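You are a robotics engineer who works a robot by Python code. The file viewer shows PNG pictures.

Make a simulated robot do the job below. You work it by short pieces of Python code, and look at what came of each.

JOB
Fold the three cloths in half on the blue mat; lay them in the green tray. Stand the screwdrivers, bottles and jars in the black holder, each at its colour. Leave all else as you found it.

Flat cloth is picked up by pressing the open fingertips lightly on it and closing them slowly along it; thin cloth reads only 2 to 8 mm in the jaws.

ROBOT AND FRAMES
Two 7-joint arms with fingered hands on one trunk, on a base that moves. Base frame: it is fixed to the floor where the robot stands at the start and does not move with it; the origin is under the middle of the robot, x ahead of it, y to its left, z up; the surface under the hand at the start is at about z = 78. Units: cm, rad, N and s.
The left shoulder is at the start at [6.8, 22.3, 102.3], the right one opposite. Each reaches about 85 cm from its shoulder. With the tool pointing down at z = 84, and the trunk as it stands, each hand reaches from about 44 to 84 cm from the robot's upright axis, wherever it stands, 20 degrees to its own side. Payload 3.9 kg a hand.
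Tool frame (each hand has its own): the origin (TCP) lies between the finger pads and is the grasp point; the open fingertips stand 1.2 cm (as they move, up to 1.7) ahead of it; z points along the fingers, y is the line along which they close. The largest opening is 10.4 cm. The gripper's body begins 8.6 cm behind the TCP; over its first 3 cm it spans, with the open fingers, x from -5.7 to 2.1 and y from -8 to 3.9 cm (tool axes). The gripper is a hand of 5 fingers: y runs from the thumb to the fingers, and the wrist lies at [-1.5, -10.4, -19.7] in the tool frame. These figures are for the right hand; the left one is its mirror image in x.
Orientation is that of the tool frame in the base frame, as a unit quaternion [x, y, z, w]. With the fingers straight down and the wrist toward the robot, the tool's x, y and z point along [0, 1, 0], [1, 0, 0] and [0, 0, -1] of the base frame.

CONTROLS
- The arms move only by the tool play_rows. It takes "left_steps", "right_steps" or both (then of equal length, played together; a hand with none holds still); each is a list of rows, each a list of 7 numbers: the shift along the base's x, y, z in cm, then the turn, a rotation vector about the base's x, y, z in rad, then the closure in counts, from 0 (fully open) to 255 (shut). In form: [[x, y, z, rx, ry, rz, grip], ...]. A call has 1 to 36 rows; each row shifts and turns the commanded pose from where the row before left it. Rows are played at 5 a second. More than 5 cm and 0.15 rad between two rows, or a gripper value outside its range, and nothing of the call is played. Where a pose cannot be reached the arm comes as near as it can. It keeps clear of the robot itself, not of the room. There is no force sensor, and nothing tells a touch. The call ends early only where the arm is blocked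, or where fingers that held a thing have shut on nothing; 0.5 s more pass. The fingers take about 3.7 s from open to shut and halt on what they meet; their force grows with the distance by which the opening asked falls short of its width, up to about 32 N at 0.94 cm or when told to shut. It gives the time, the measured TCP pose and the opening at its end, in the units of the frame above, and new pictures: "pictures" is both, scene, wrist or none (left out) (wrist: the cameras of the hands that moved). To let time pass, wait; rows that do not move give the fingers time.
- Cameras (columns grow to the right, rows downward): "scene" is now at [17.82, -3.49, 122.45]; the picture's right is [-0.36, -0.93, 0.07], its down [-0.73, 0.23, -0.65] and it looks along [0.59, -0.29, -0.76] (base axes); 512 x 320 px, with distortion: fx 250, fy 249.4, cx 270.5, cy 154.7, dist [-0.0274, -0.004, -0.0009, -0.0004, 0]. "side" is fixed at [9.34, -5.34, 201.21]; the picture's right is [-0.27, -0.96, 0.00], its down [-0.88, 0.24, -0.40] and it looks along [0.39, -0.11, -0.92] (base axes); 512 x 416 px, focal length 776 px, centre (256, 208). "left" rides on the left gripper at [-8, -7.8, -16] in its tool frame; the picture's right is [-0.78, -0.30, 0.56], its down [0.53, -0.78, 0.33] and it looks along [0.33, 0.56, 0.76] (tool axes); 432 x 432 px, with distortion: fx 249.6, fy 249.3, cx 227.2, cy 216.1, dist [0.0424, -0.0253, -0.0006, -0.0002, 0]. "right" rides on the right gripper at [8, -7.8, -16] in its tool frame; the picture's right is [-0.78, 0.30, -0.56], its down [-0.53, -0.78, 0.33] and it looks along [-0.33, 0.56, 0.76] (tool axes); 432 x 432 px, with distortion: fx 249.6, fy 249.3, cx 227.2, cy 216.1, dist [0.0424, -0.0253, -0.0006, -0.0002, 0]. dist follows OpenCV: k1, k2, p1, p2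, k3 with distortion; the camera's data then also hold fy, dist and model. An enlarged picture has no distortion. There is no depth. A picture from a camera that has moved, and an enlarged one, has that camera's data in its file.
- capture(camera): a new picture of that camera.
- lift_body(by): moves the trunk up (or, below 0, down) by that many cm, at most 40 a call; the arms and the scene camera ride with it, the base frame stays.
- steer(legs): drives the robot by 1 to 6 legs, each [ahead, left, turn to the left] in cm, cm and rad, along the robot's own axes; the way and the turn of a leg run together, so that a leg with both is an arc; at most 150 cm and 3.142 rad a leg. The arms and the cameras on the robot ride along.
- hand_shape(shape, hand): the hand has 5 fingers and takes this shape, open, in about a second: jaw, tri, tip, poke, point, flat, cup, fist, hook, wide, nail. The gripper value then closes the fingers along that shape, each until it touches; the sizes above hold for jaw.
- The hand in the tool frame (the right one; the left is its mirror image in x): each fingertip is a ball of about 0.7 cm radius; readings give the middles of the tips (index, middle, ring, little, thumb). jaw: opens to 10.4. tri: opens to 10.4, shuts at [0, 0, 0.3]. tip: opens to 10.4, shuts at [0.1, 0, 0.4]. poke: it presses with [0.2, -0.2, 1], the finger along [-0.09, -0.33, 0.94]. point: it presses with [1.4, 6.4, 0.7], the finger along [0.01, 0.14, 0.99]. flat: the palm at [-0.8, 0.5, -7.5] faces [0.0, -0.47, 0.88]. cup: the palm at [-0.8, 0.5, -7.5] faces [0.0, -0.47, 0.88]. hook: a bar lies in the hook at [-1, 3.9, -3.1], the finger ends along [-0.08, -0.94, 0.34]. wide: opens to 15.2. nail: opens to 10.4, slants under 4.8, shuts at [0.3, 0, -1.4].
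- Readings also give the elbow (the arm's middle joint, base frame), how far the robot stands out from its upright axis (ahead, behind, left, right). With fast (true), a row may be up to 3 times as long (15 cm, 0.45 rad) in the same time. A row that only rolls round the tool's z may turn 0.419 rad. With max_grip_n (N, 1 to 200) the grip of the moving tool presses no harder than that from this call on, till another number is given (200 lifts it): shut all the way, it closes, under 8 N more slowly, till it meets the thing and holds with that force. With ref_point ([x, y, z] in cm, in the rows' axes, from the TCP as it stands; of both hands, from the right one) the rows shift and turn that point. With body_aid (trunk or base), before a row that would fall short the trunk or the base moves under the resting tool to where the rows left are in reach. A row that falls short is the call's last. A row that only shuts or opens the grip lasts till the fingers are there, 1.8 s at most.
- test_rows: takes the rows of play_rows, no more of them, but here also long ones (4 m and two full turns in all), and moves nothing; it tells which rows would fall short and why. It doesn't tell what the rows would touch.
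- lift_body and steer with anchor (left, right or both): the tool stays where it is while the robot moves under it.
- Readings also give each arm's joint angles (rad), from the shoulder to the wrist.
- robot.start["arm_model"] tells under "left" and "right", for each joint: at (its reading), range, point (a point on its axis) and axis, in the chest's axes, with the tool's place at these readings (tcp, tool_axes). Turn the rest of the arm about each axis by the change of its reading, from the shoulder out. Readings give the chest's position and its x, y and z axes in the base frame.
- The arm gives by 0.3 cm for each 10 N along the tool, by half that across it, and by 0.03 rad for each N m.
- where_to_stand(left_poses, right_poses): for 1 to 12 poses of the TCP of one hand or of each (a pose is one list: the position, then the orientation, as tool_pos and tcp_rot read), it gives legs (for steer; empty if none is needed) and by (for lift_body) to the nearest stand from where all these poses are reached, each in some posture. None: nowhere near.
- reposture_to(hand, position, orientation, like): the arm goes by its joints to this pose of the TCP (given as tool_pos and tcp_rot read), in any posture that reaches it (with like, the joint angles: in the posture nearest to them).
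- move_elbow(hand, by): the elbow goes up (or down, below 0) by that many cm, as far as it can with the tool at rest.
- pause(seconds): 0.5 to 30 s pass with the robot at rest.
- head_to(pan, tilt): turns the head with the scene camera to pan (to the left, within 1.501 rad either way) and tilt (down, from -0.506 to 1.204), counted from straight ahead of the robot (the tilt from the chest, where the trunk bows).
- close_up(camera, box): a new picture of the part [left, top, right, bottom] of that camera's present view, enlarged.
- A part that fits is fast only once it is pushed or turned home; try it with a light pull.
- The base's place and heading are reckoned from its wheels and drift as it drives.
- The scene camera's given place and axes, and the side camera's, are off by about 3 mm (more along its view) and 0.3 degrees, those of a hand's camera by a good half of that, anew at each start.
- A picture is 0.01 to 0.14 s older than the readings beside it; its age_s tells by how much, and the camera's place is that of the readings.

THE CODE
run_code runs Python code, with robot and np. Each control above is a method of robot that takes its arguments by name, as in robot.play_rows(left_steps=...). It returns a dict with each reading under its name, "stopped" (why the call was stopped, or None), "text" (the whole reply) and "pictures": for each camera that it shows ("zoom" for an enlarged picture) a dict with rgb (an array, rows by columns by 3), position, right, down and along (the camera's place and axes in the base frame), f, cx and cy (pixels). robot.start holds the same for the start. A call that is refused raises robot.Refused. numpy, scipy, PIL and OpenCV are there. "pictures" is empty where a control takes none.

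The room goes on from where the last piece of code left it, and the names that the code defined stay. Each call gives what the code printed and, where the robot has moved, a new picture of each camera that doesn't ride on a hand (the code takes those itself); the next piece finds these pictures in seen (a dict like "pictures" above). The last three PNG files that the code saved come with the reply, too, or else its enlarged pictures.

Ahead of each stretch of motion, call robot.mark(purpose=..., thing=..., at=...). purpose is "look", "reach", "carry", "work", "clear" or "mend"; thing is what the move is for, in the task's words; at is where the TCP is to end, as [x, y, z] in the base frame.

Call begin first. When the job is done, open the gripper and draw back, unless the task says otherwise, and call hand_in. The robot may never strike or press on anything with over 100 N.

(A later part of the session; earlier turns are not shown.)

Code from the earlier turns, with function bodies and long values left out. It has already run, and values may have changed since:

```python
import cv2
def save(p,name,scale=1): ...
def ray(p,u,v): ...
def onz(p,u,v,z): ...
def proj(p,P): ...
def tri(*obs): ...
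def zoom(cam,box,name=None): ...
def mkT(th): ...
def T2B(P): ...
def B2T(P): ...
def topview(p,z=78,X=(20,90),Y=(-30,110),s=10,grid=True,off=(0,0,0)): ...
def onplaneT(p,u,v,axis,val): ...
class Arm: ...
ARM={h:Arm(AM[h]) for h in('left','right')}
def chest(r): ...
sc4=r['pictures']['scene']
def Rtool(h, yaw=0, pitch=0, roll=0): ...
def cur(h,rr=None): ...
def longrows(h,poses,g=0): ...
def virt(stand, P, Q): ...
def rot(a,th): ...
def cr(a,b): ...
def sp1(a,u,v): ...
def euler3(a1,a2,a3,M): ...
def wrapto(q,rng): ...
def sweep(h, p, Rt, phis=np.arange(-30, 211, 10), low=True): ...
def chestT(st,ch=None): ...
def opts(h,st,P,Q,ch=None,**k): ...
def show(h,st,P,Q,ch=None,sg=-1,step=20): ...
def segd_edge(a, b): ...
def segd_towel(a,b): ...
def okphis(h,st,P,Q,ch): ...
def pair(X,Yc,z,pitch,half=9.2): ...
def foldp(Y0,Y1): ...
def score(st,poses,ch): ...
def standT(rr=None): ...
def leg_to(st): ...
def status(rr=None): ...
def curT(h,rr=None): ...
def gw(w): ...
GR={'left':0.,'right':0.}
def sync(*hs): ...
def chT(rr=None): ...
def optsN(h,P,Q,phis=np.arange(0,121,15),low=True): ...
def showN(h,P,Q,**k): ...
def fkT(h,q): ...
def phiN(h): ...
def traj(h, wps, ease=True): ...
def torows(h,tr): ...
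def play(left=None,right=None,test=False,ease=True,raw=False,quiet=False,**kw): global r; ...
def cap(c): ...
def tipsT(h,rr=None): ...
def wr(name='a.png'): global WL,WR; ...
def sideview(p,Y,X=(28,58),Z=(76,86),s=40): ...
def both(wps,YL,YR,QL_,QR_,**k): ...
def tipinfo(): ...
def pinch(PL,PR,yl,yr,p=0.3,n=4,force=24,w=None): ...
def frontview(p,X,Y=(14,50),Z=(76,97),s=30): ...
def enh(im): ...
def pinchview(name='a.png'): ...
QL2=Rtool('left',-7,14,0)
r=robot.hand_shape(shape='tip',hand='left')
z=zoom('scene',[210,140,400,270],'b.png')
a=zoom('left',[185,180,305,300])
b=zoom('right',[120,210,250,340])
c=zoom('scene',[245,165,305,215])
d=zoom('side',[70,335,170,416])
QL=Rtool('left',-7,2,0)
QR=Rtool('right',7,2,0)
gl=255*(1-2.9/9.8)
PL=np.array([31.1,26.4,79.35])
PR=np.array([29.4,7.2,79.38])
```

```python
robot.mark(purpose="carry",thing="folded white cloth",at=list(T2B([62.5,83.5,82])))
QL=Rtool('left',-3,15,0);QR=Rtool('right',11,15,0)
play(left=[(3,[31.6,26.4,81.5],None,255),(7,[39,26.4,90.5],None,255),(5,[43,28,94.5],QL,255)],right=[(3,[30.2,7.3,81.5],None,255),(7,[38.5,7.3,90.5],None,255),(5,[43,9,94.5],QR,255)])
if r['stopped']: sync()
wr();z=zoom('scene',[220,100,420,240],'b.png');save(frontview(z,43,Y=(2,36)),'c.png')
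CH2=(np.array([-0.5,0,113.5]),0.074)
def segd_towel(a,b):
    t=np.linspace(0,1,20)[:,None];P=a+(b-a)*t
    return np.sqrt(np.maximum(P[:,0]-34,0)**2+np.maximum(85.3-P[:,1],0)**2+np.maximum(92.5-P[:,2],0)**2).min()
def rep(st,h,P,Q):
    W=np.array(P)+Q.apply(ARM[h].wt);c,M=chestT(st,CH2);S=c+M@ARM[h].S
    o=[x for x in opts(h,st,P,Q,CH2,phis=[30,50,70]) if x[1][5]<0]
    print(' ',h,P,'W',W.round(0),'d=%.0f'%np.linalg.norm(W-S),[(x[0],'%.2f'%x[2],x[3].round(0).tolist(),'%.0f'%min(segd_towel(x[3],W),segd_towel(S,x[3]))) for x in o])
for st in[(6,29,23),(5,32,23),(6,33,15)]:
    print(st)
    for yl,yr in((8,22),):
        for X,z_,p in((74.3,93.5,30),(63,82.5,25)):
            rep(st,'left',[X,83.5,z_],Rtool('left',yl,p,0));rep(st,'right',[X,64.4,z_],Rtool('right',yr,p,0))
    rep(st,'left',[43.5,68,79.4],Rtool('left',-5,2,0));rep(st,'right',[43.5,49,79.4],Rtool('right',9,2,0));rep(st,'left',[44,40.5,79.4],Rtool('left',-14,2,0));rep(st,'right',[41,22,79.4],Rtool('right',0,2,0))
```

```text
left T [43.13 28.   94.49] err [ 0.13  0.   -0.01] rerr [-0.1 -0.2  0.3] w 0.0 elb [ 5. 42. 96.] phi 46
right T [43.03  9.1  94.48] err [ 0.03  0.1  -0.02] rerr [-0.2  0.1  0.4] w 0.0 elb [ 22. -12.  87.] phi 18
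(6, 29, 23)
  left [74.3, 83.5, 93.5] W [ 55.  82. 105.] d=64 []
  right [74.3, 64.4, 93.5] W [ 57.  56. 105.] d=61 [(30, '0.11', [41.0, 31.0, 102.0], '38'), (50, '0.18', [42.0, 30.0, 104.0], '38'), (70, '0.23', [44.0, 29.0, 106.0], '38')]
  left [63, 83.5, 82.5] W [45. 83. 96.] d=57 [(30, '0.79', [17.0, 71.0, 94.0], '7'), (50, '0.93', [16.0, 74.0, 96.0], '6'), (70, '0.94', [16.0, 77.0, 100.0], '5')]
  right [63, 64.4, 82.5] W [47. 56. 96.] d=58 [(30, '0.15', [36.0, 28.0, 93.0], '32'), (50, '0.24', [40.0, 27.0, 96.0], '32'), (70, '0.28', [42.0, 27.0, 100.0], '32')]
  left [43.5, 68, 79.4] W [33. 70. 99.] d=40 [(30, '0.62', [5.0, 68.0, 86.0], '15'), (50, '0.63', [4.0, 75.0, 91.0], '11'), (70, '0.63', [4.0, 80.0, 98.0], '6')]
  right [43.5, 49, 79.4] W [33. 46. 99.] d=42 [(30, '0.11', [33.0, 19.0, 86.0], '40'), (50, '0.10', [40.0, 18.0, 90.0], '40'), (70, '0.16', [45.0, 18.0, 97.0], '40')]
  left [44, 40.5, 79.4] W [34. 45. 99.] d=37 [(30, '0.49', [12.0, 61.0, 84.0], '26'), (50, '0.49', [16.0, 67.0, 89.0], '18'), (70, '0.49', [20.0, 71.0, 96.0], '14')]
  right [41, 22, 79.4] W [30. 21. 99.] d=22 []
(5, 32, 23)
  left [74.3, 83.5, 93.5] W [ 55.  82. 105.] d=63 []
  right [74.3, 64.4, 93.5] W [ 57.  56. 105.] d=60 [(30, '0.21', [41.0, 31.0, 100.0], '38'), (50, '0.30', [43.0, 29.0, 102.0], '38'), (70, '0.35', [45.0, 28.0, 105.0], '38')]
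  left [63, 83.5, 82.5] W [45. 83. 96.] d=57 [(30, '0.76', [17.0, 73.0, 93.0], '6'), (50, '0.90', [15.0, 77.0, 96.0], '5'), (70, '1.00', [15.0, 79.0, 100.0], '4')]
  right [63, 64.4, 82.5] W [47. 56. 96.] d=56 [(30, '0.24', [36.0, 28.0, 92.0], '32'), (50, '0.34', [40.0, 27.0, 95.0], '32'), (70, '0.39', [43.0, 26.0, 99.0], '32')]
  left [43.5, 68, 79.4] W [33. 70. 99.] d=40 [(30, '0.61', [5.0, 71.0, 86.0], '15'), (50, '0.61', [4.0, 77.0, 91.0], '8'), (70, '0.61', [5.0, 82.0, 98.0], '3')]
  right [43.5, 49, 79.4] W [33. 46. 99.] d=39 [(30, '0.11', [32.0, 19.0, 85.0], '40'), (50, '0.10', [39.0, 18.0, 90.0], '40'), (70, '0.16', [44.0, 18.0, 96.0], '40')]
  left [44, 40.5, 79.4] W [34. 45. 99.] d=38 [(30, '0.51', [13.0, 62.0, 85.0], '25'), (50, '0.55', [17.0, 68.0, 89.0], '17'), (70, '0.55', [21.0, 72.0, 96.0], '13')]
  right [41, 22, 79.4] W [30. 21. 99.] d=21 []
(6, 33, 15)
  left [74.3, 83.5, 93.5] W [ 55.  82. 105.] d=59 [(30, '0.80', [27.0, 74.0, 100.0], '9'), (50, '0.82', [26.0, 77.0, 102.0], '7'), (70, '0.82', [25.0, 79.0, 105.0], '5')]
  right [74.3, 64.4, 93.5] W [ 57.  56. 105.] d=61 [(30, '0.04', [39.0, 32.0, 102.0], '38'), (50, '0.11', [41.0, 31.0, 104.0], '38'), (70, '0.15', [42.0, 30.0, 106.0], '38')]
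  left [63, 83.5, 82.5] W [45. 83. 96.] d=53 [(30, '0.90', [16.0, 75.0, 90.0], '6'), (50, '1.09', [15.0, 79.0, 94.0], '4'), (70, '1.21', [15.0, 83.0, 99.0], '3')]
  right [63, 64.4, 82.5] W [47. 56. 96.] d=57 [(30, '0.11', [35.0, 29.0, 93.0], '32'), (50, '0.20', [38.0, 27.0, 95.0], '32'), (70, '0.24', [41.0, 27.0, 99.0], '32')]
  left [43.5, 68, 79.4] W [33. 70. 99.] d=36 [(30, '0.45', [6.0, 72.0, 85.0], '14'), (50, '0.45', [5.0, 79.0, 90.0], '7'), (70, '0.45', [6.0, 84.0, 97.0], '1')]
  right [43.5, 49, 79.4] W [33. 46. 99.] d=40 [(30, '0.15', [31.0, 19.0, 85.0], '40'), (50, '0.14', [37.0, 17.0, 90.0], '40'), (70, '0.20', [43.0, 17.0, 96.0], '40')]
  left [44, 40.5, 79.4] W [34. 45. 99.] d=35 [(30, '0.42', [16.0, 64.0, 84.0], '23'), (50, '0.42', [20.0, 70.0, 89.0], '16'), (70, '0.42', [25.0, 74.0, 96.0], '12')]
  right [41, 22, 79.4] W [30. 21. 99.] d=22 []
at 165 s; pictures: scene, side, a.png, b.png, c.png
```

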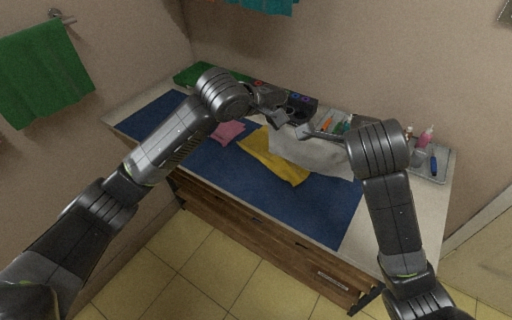

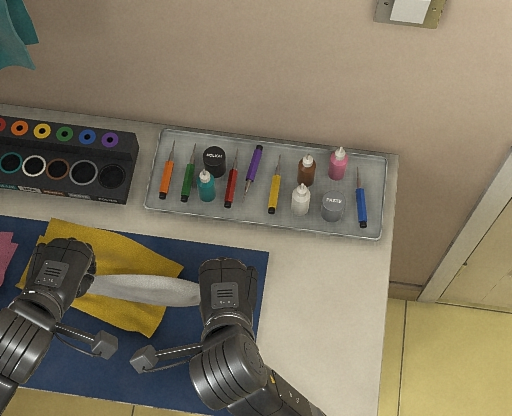

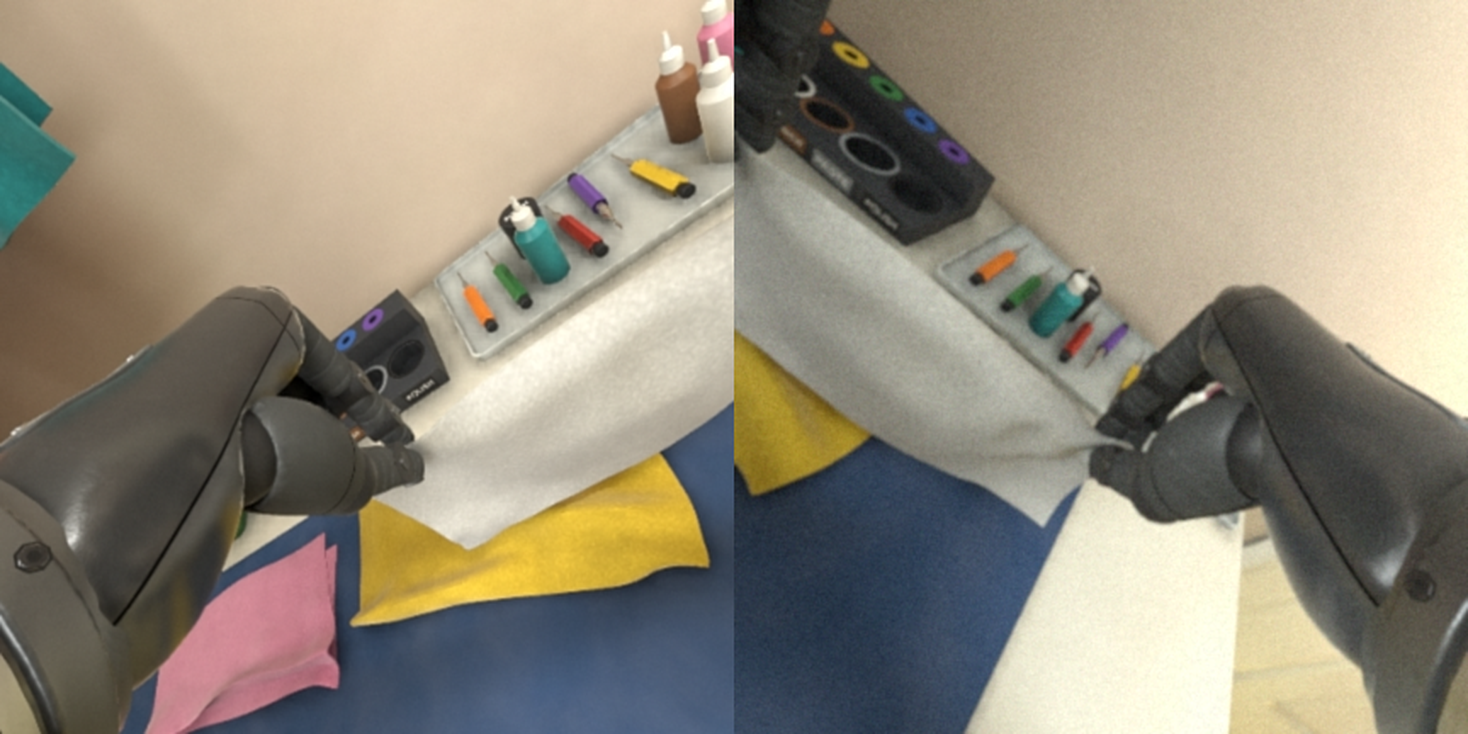

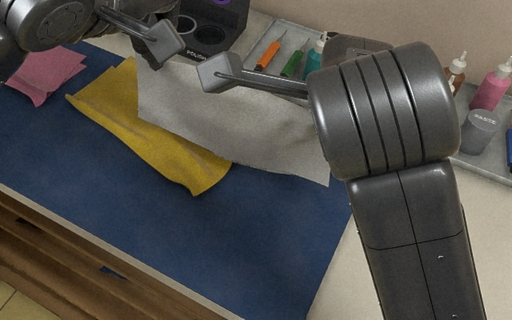

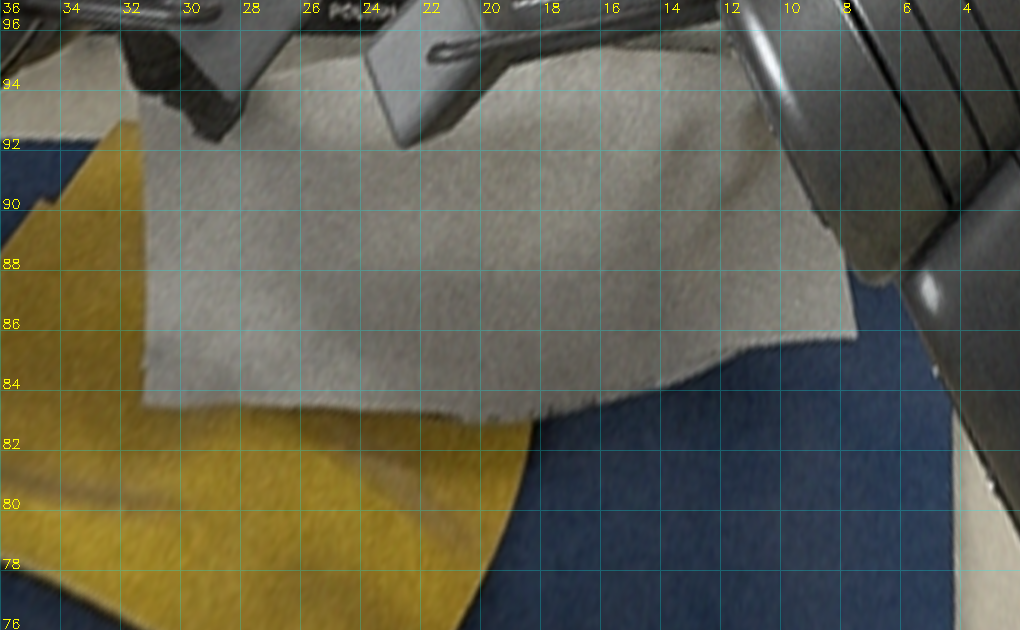

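```python
for st in[(7,30,21),(7.5,29,22),(7,32,24)]:
    print(st)
    for X,z_,p in((74.2,92.5,36),(63.3,81.8,24)):
        rep(st,'left',[X,83.5,z_],Rtool('left',20,p,0));rep(st,'right',[X,64.5,z_],Rtool('right',32,p,0))
    L=[virt(st,P,Q) for P,Q in [([60,68,94.5],Rtool('left',10,25,0)),([66,83.5,94.5],Rtool('left',20,36,0)),([74.2,83.5,92.5],Rtool('left',20,36,0)),([73.8,83.5,89.3],Rtool('left',20,36,0)),([63.3,83.5,81.8],Rtool('left',20,24,0))]]
    Rr=[virt(st,P,Q) for P,Q in [([60,49,94.5],Rtool('right',24,25,0)),([66,64.5,94.5],Rtool('right',32,36,0)),([74.2,64.5,92.5],Rtool('right',32,36,0)),([73.8,64.5,89.3],Rtool('right',32,36,0)),([63.3,64.5,81.8],Rtool('right',32,24,0))]]
    t=robot.test_rows(left_steps=longrows('left',L,255),right_steps=longrows('right',Rr,255))
    print([k+': '+str(v) for k,v in t.items() if 'short' in k])
```

```text
(7, 30, 21)
  left [74.2, 83.5, 92.5] W [ 55.  78. 102.] d=60 [(30, '0.67', [26.0, 70.0, 99.0], '13'), (50, '0.75', [25.0, 72.0, 101.0], '11'), (70, '0.75', [25.0, 74.0, 104.0], '10')]
  right [74.2, 64.5, 92.5] W [ 58.  53. 102.] d=59 [(30, '0.21', [41.0, 28.0, 98.0], '41'), (50, '0.30', [44.0, 26.0, 100.0], '41'), (70, '0.36', [46.0, 25.0, 103.0], '41')]
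  left [63.3, 83.5, 81.8] W [46. 79. 96.] d=55 [(30, '0.80', [17.0, 71.0, 91.0], '9'), (50, '0.96', [16.0, 75.0, 94.0], '8'), (70, '1.08', [16.0, 78.0, 99.0], '7')]
  right [63.3, 64.5, 81.8] W [49. 54. 96.] d=56 [(30, '0.21', [37.0, 26.0, 92.0], '35'), (50, '0.30', [41.0, 25.0, 95.0], '35'), (70, '0.35', [44.0, 24.0, 99.0], '35')]
[]
(7.5, 29, 22)
  left [74.2, 83.5, 92.5] W [ 55.  78. 102.] d=60 [(30, '0.66', [26.0, 69.0, 99.0], '13'), (50, '0.71', [25.0, 71.0, 102.0], '12'), (70, '0.71', [25.0, 73.0, 104.0], '11')]
  right [74.2, 64.5, 92.5] W [ 58.  53. 102.] d=59 [(30, '0.20', [42.0, 27.0, 98.0], '41'), (50, '0.30', [45.0, 26.0, 100.0], '41'), (70, '0.35', [46.0, 25.0, 103.0], '41')]
  left [63.3, 83.5, 81.8] W [46. 79. 96.] d=55 [(30, '0.79', [18.0, 70.0, 91.0], '10'), (50, '0.95', [16.0, 74.0, 95.0], '8'), (70, '1.07', [16.0, 77.0, 99.0], '7')]
  right [63.3, 64.5, 81.8] W [49. 54. 96.] d=56 [(30, '0.20', [38.0, 26.0, 92.0], '35'), (50, '0.29', [42.0, 25.0, 95.0], '35'), (70, '0.35', [45.0, 24.0, 99.0], '35')]
[]
(7, 32, 24)
  left [74.2, 83.5, 92.5] W [ 55.  78. 102.] d=60 [(30, '0.58', [26.0, 70.0, 99.0], '12'), (50, '0.68', [25.0, 73.0, 101.0], '11'), (70, '0.71', [25.0, 75.0, 104.0], '10')]
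  right [74.2, 64.5, 92.5] W [ 58.  53. 102.] d=57 [(30, '0.33', [43.0, 27.0, 95.0], '41'), (50, '0.44', [46.0, 25.0, 98.0], '41'), (70, '0.52', [48.0, 24.0, 102.0], '41')]
  left [63.3, 83.5, 81.8] W [46. 79. 96.] d=55 [(30, '0.73', [17.0, 72.0, 91.0], '9'), (50, '0.89', [16.0, 76.0, 94.0], '8'), (70, '1.00', [16.0, 79.0, 99.0], '6')]
  right [63.3, 64.5, 81.8] W [49. 54. 96.] d=54 [(30, '0.32', [38.0, 26.0, 90.0], '35'), (50, '0.43', [43.0, 24.0, 93.0], '35'), (70, '0.49', [46.0, 24.0, 98.0], '35')]
[]
at 165 s; pictures: scene, side
```

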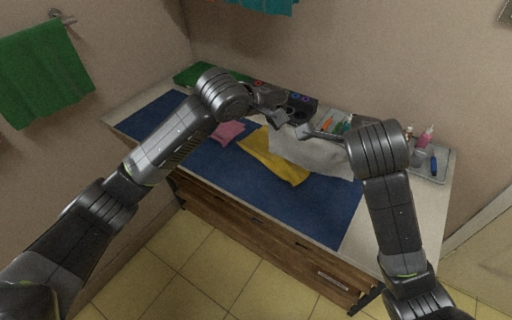

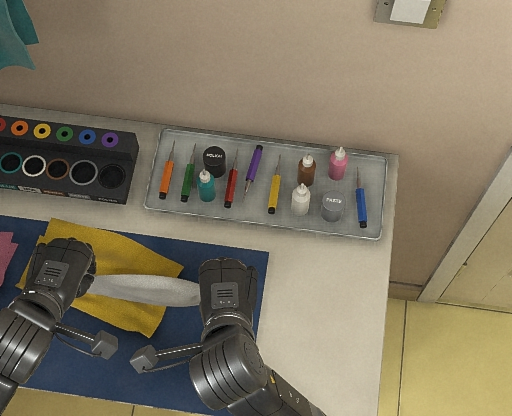

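```python
def line_xz(obs):
    # lines parallel to table Y: intersect rays in the X-Z plane
    A=[];b=[]
    for p,u,v in obs:
        o,d=ray(p,u,v);o=B2T(o);d=B2T(d);n=np.array([-d[2],d[0]]);n/=np.linalg.norm(n);A.append(n);b.append(n@o[[0,2]])
    return np.linalg.lstsq(np.array(A),np.array(b),rcond=None)[0]
scn=cap('scene')
print(line_xz([(sc4,700/3,358/3),(scn,280,273)]))
save(scn,'a.png',3)
print(onplaneT(sc4,700/3,358/3,2,10),onplaneT(scn,280,273,2,10),onplaneT(sc4,700/3,358/3,2,25),onplaneT(scn,280,273,2,25))
```

```text
[ 43.18 -12.21]
[38.13 35.02 10.  ] [37.06 22.48 10.  ] [34.71 30.98 25.  ] [32.91 20.36 25.  ]
at 165 s; pictures: a.png
```

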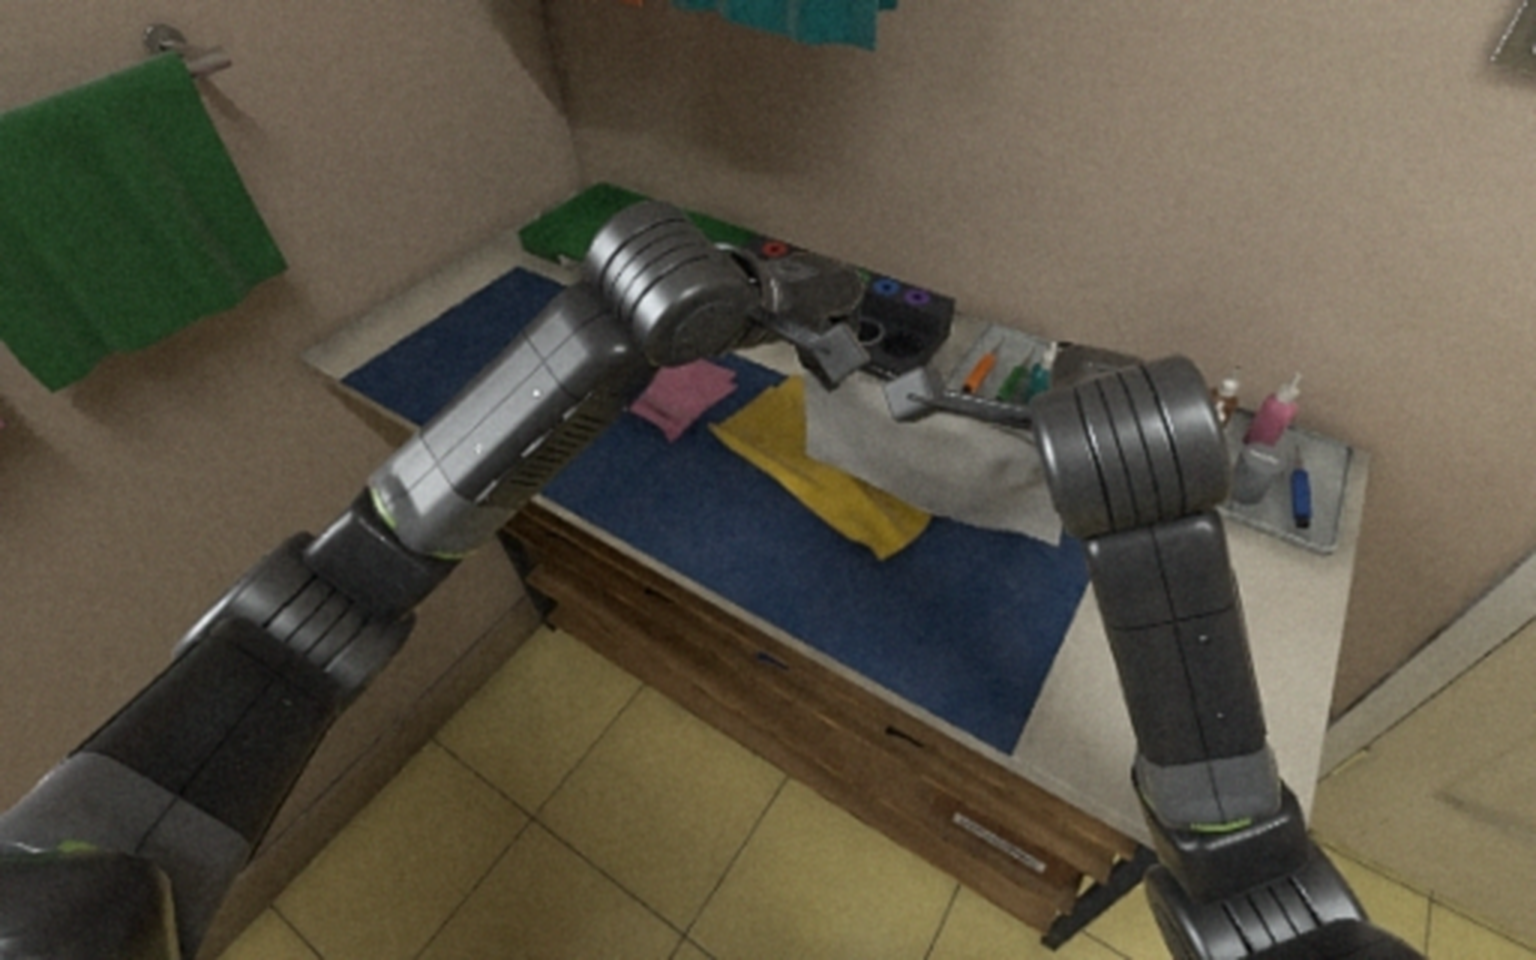

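```python
print(onplaneT(scn,287/3,268/3,1,85.5),onplaneT(scn,53/3,392/3,1,85.5))
robot.mark(purpose="carry",thing="folded white cloth",at=list(T2B([62.5,83.5,82])))
r=robot.move_elbow(hand='right',by=11);status()
r=robot.steer(legs=[leg_to((6.5,29,22))]);status();sync()
wr();save(np.hstack([topview(p,z=80.5,X=(50,85),Y=(50,95),s=15) for p in(WL,cap('scene'))]),'c.png')
```

```text
[30.22 85.5  92.82] [ 7.91 85.5  93.03]
t 166.4 stop None stand [-7.23 -0.9  23.33] chest [ -7.76  -1.11 113.5 ]
left T [43.16 27.95 94.44] w 0.0 elb [ 5. 42. 96.] q [ 0.98  0.44 -0.73  1.81  0.61 -1.3   0.43]
right T [43.1   9.05 94.42] w 0.0 elb [ 33. -22.  97.] q [ 1.04  0.46 -0.98  2.12  0.24 -1.91  1.19]
t 168.7 stop None stand [ 6.71 28.73 21.84] chest [  6.18  29.02 113.51]
left T [57.61 56.62 94.37] w 0.0 elb [19. 72. 96.] q [ 0.98  0.44 -0.73  1.82  0.61 -1.31  0.44]
right T [57.1 37.7 94.4] w 0.0 elb [46.  7. 97.] q [ 1.04  0.46 -0.98  2.13  0.24 -1.91  1.19]
at 171 s; pictures: scene, side, a.png, c.png
```

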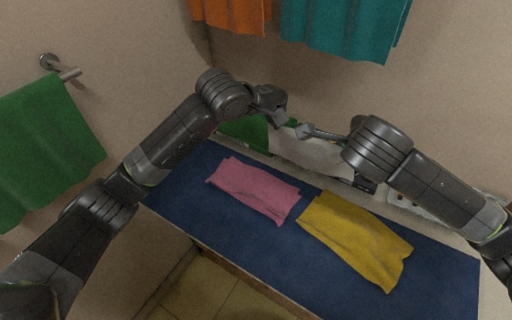

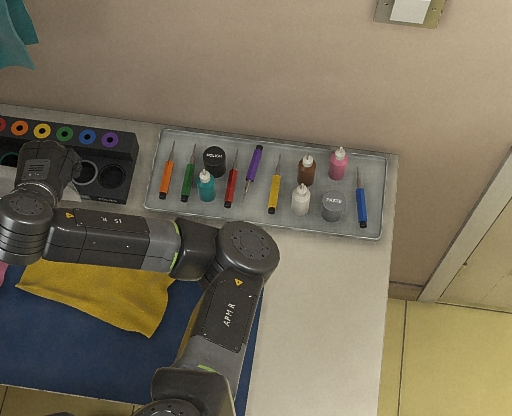

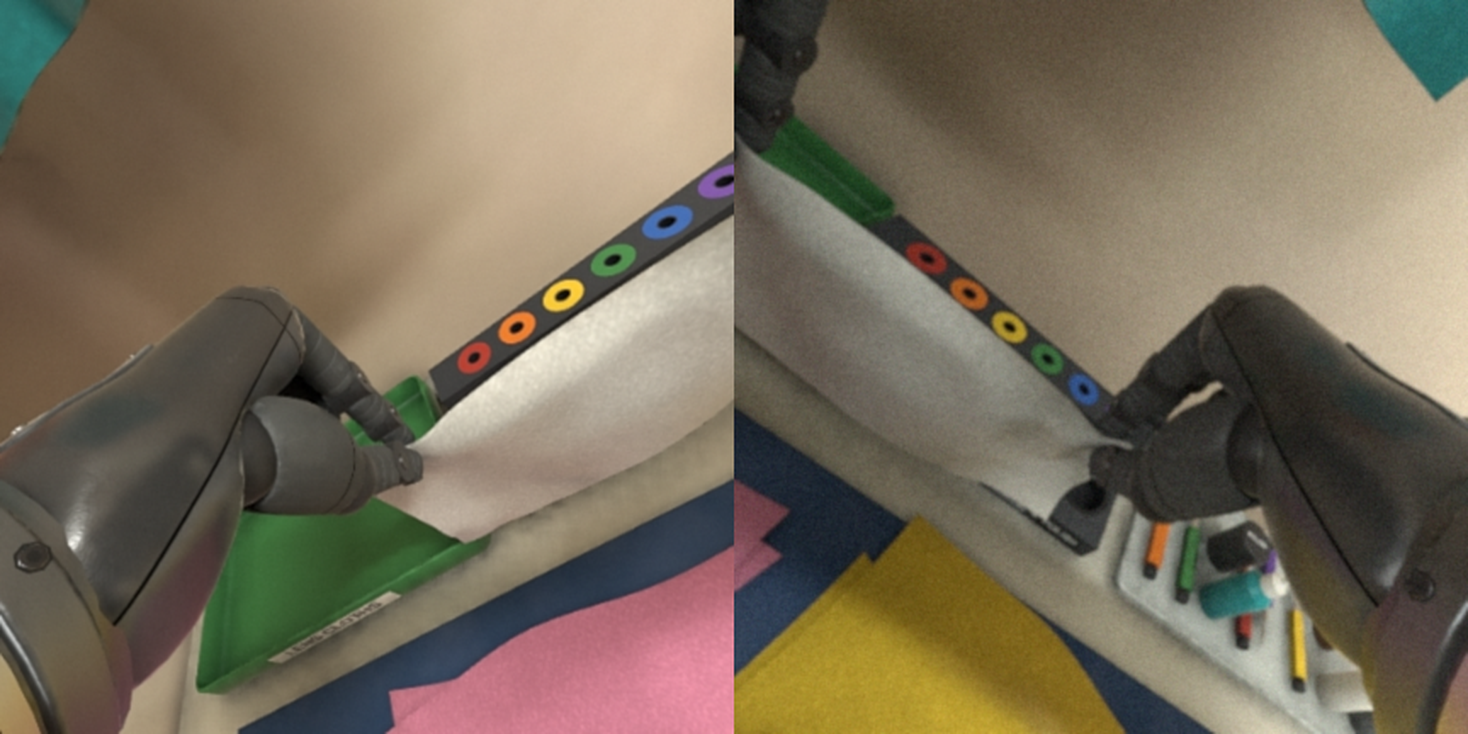

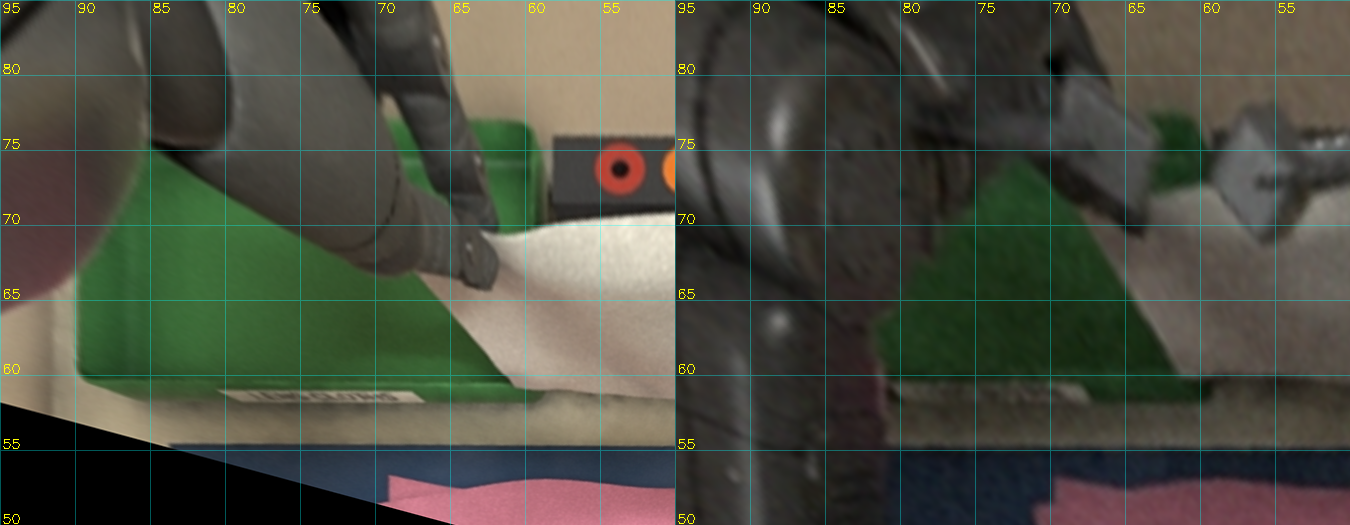

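```python
TL=lambda p:Rtool('left',20,p,0);TR=lambda p:Rtool('right',32,p,0)
play(left=[(7,[60,74,94.6],Rtool('left',12,28,0),255),(5,[68,83.5,94],TL(36),255),(4,[74.0,83.9,92.3],TL(36),255),(2,None,None,255)],right=[(7,[60,55,94.6],Rtool('right',25,28,0),255),(5,[68,64.5,94],TR(36),255),(4,[74.0,64.9,92.3],TR(36),255),(2,None,None,255)])
wr();z=zoom('scene',[150,60,330,180],'b.png');save(np.hstack([topview(p,z=80.5,X=(50,85),Y=(52,97),s=15) for p in(WL,WR)]),'c.png')
```

```text
left T [73.93 83.69 92.49] err [-0.07 -0.21  0.19] rerr [0.  0.3 0. ] w 0.0 elb [ 25.  69. 101.] phi 38
right T [73.94 64.67 92.39] err [-0.06 -0.23  0.09] rerr [-0.1  0.  -0. ] w 0.0 elb [ 46.  25. 105.] phi 76
at 178 s; pictures: scene, side, a.png, b.png, c.png
```

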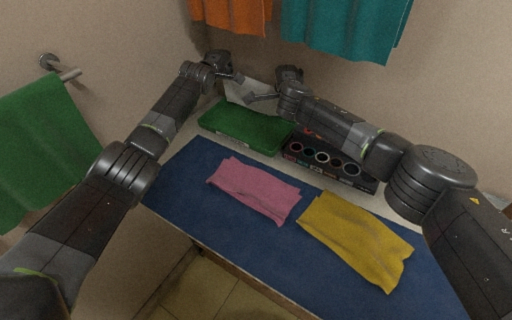

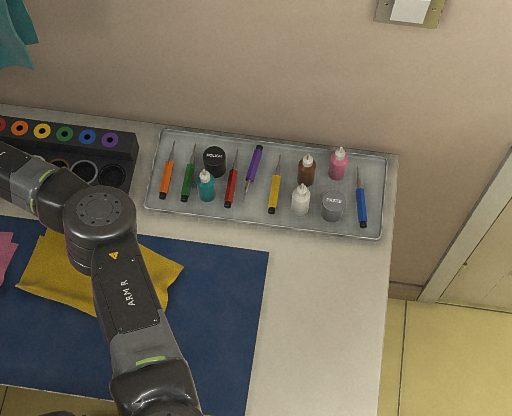

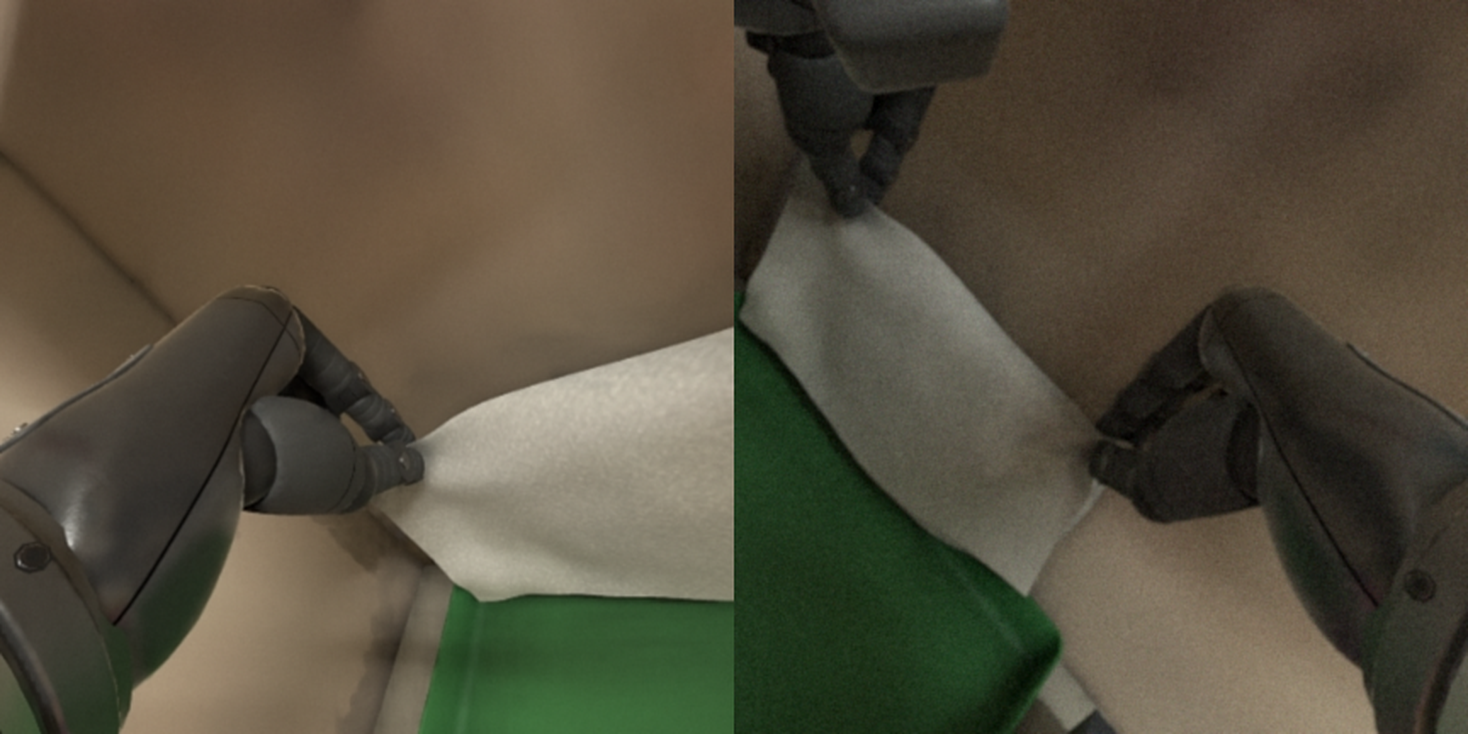

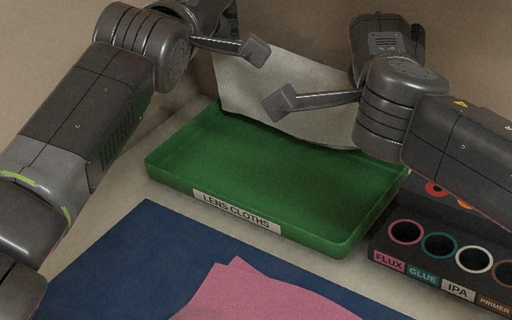

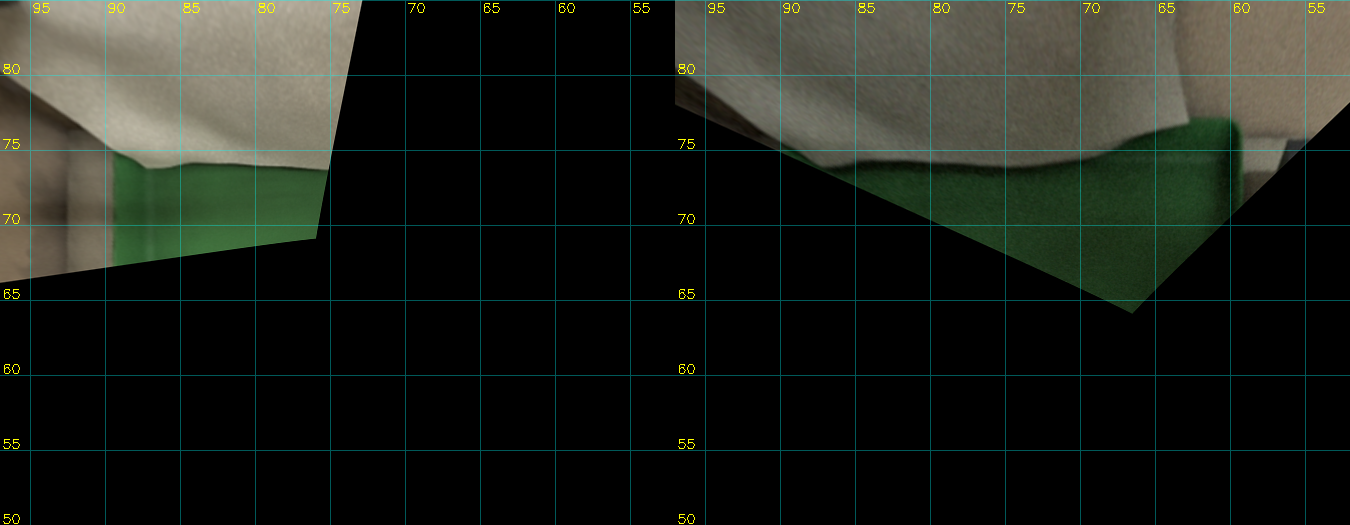

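```python
def lay(zf=0.0,Yc=74.5,half=9.5,X1=63.4,dXr=0):
    wp=[(2,73.3,91.3+zf,36),(3,72.2,88.8+zf,35),(9,X1,81.6+zf*0.7,24)]
    play(left=[(n,[X,Yc+half,z_],TL(p),255) for n,X,z_,p in wp],right=[(n,[X+dXr,Yc-half,z_],TR(p),255) for n,X,z_,p in wp])
lay()
wr();z=zoom('scene',[150,60,330,180],'b.png');save(np.hstack([topview(p,z=78.8,X=(50,85),Y=(52,97),s=15) for p in(WL,WR)]),'c.png')
```

```text
left T [63.32 83.82 81.81] err [-0.08 -0.18  0.21] rerr [-0.2  0.   0.1] w 0.0 elb [16. 73. 94.] phi 46
right T [63.26 64.83 81.72] err [-0.14 -0.17  0.12] rerr [-0.1  0.1  0.1] w 0.0 elb [ 44.  25. 101.] phi 78
at 181 s; pictures: scene, side, a.png, b.png, c.png
```

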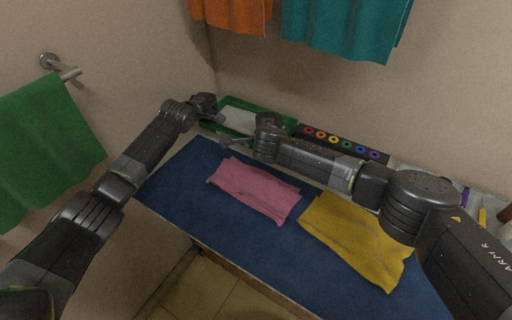

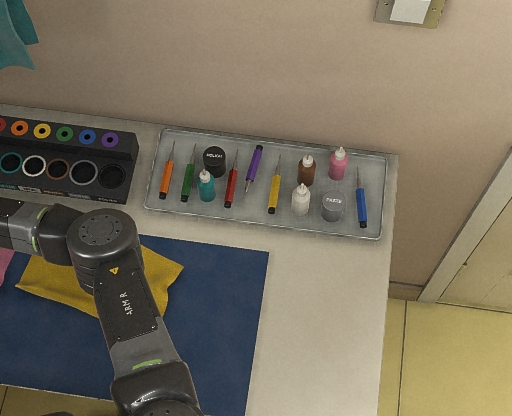

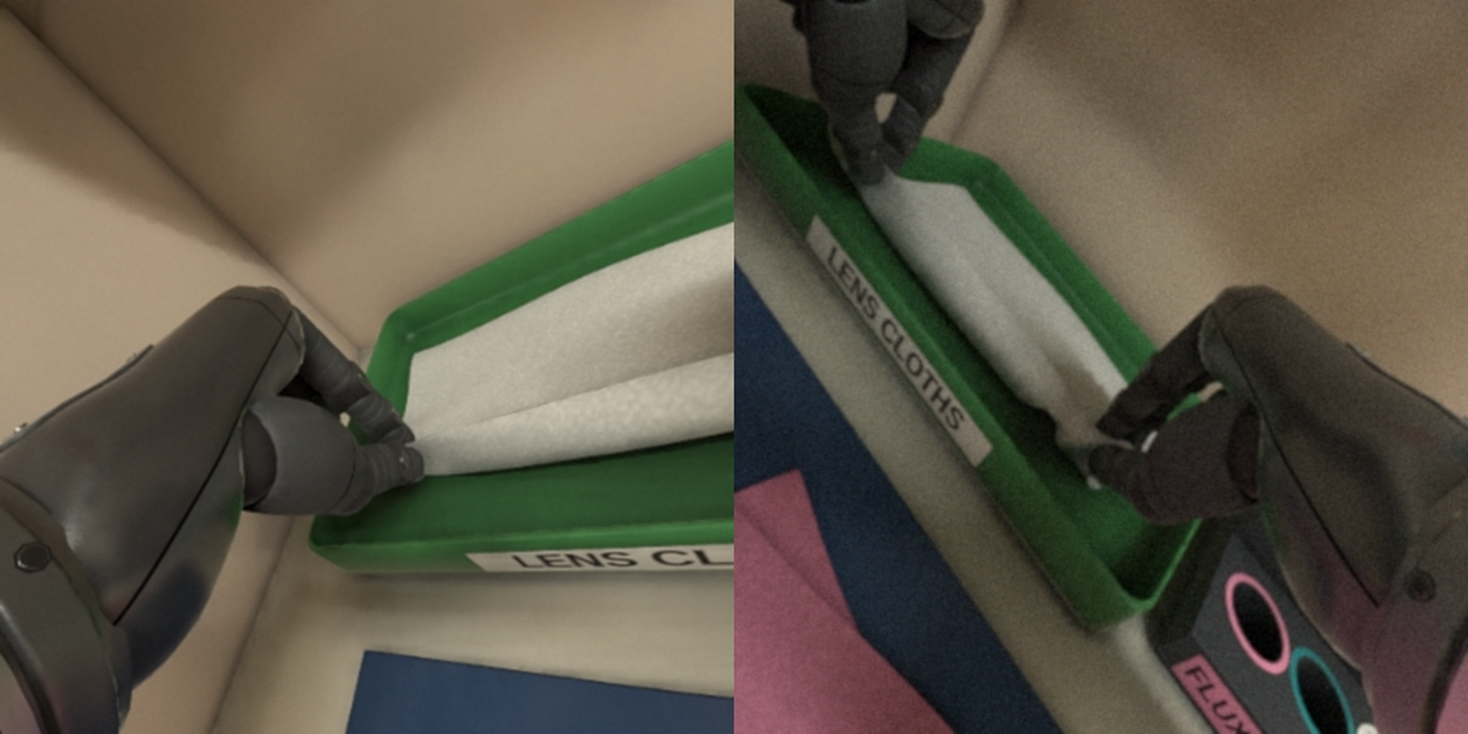

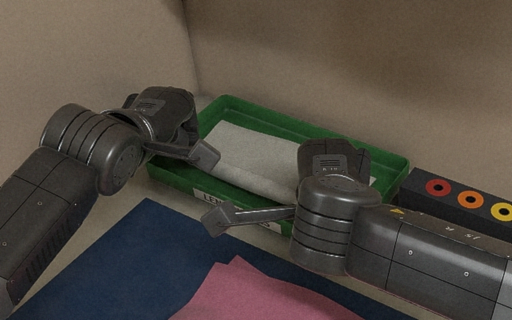

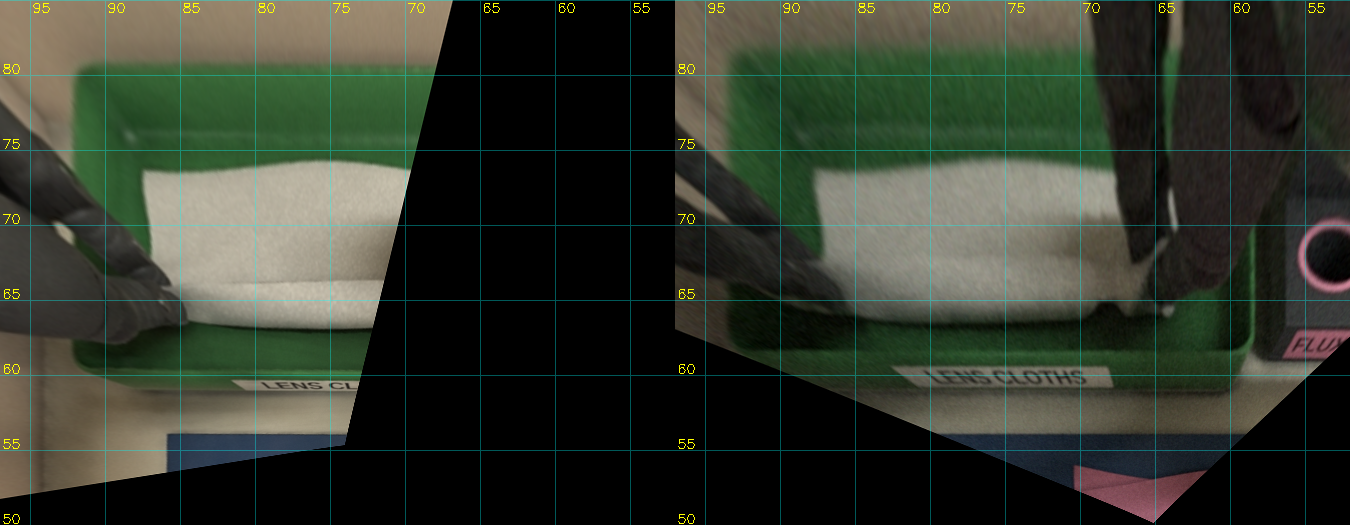

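```python
robot.mark(purpose="clear",thing="folded white cloth",at=list(T2B([58,82,88])))
gt=lambda w:float(np.clip(255*(1-w/9.8),0,255))
play(left=[(4,[63.2,84,82.1],TL(24),gt(2.2)),(5,[59,82,88.5],TL(18),gt(3))],right=[(4,[63.2,65,82.1],TR(24),gw(2.2)),(5,[59,63,88.5],TR(18),gw(3))])
wr();z=zoom('scene',[150,60,330,180],'b.png');save(np.hstack([topview(p,z=78.8,X=(50,85),Y=(52,97),s=15) for p in(WL,WR)]),'c.png')
```

```text
left T [58.85 81.79 88.69] err [-0.15 -0.21  0.19] rerr [ 0.1 -0.1  0.2] w 3.1 elb [14. 76. 96.] phi 48
right T [58.84 62.75 88.6 ] err [-0.16 -0.25  0.1 ] rerr [ 0.  -0.1 -0. ] w 3.1 elb [ 46.  22. 104.] phi 76
at 184 s; pictures: scene, side, a.png, b.png, c.png
```

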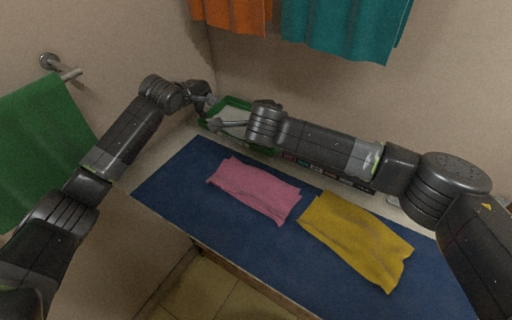

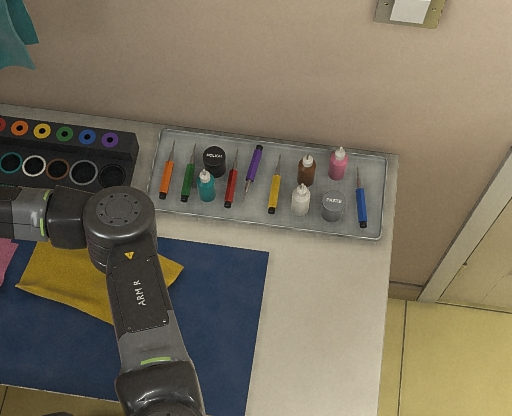

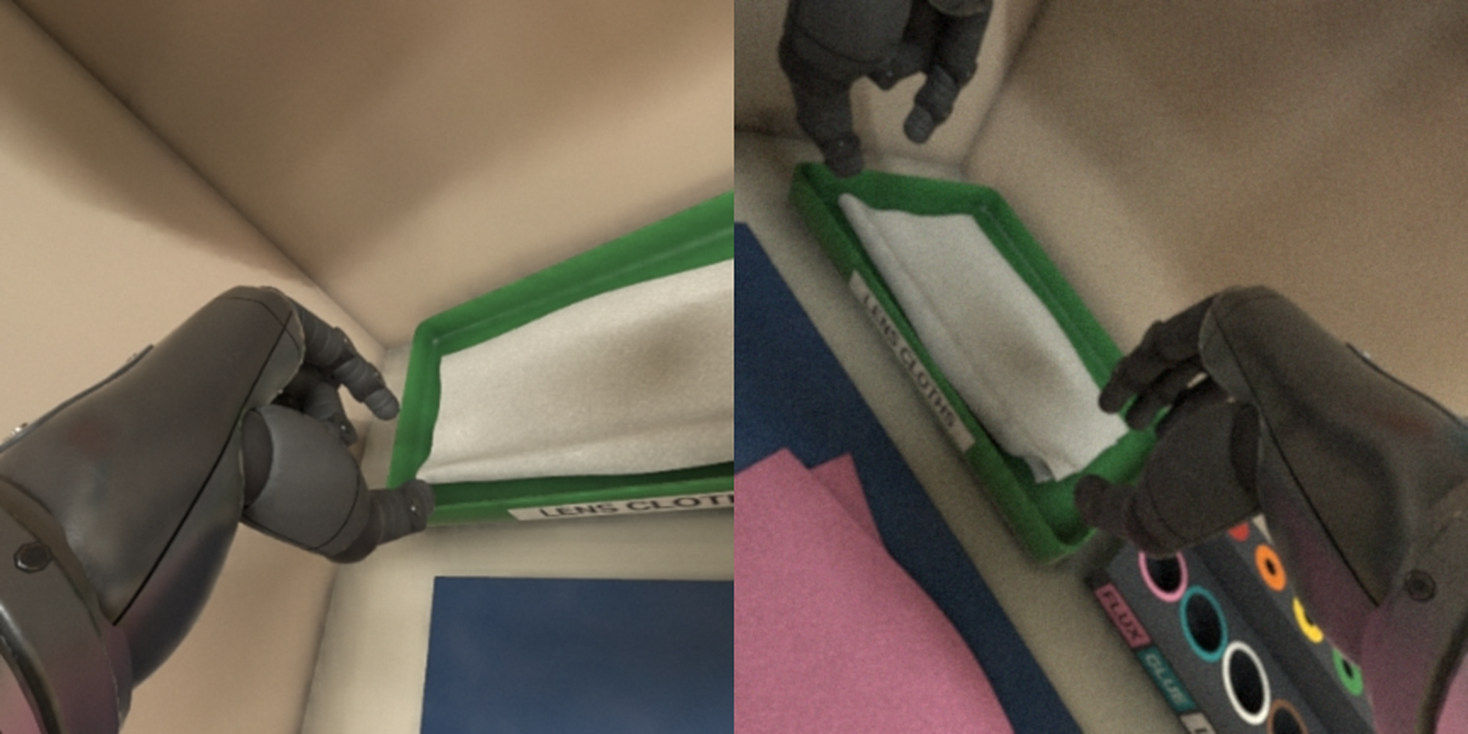

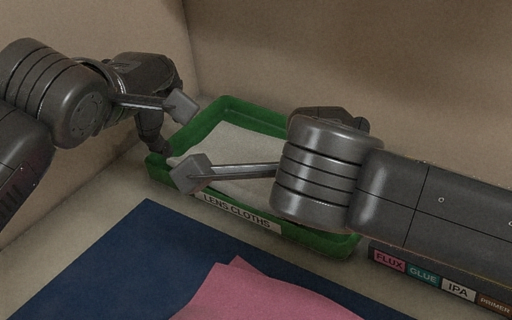

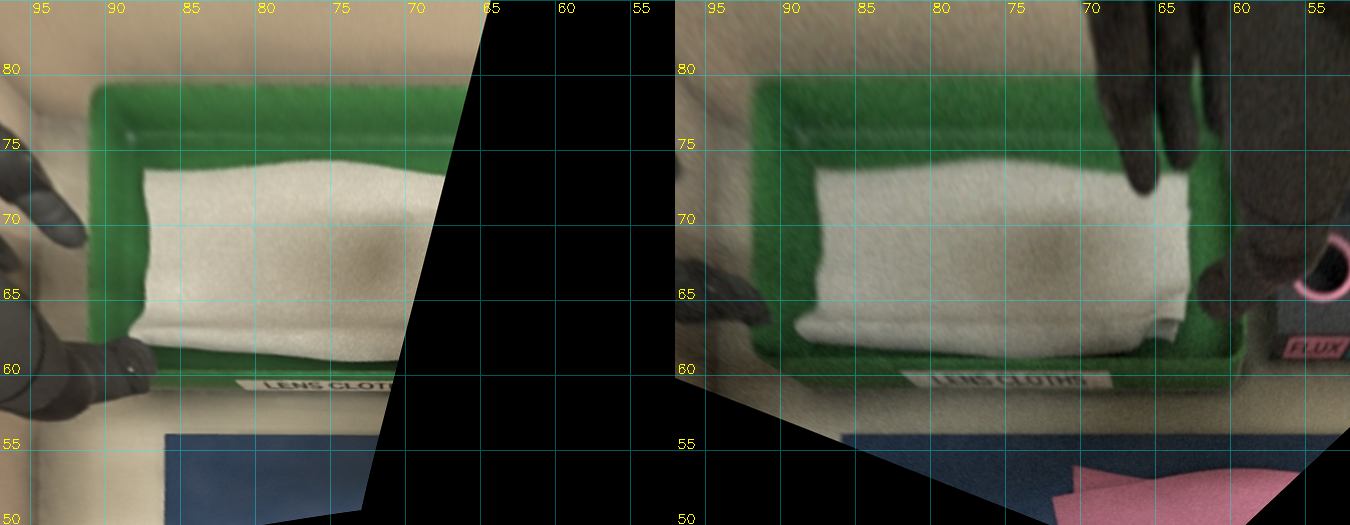

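```python
zp=zoom('scene',[195,145,315,235],'a.png');zy=zoom('scene',[285,180,425,300],'b.png')
save(np.hstack([topview(zp,z=78.6,X=(35,60),Y=(42,76),s=22),topview(zy,z=78.6,X=(35,60),Y=(14,48),s=22)]),'c.png')
save(zp,'a.png',2.4);save(zy,'b.png',2.2)
```

```text
at 184 s; pictures: c.png, a.png, b.png
```

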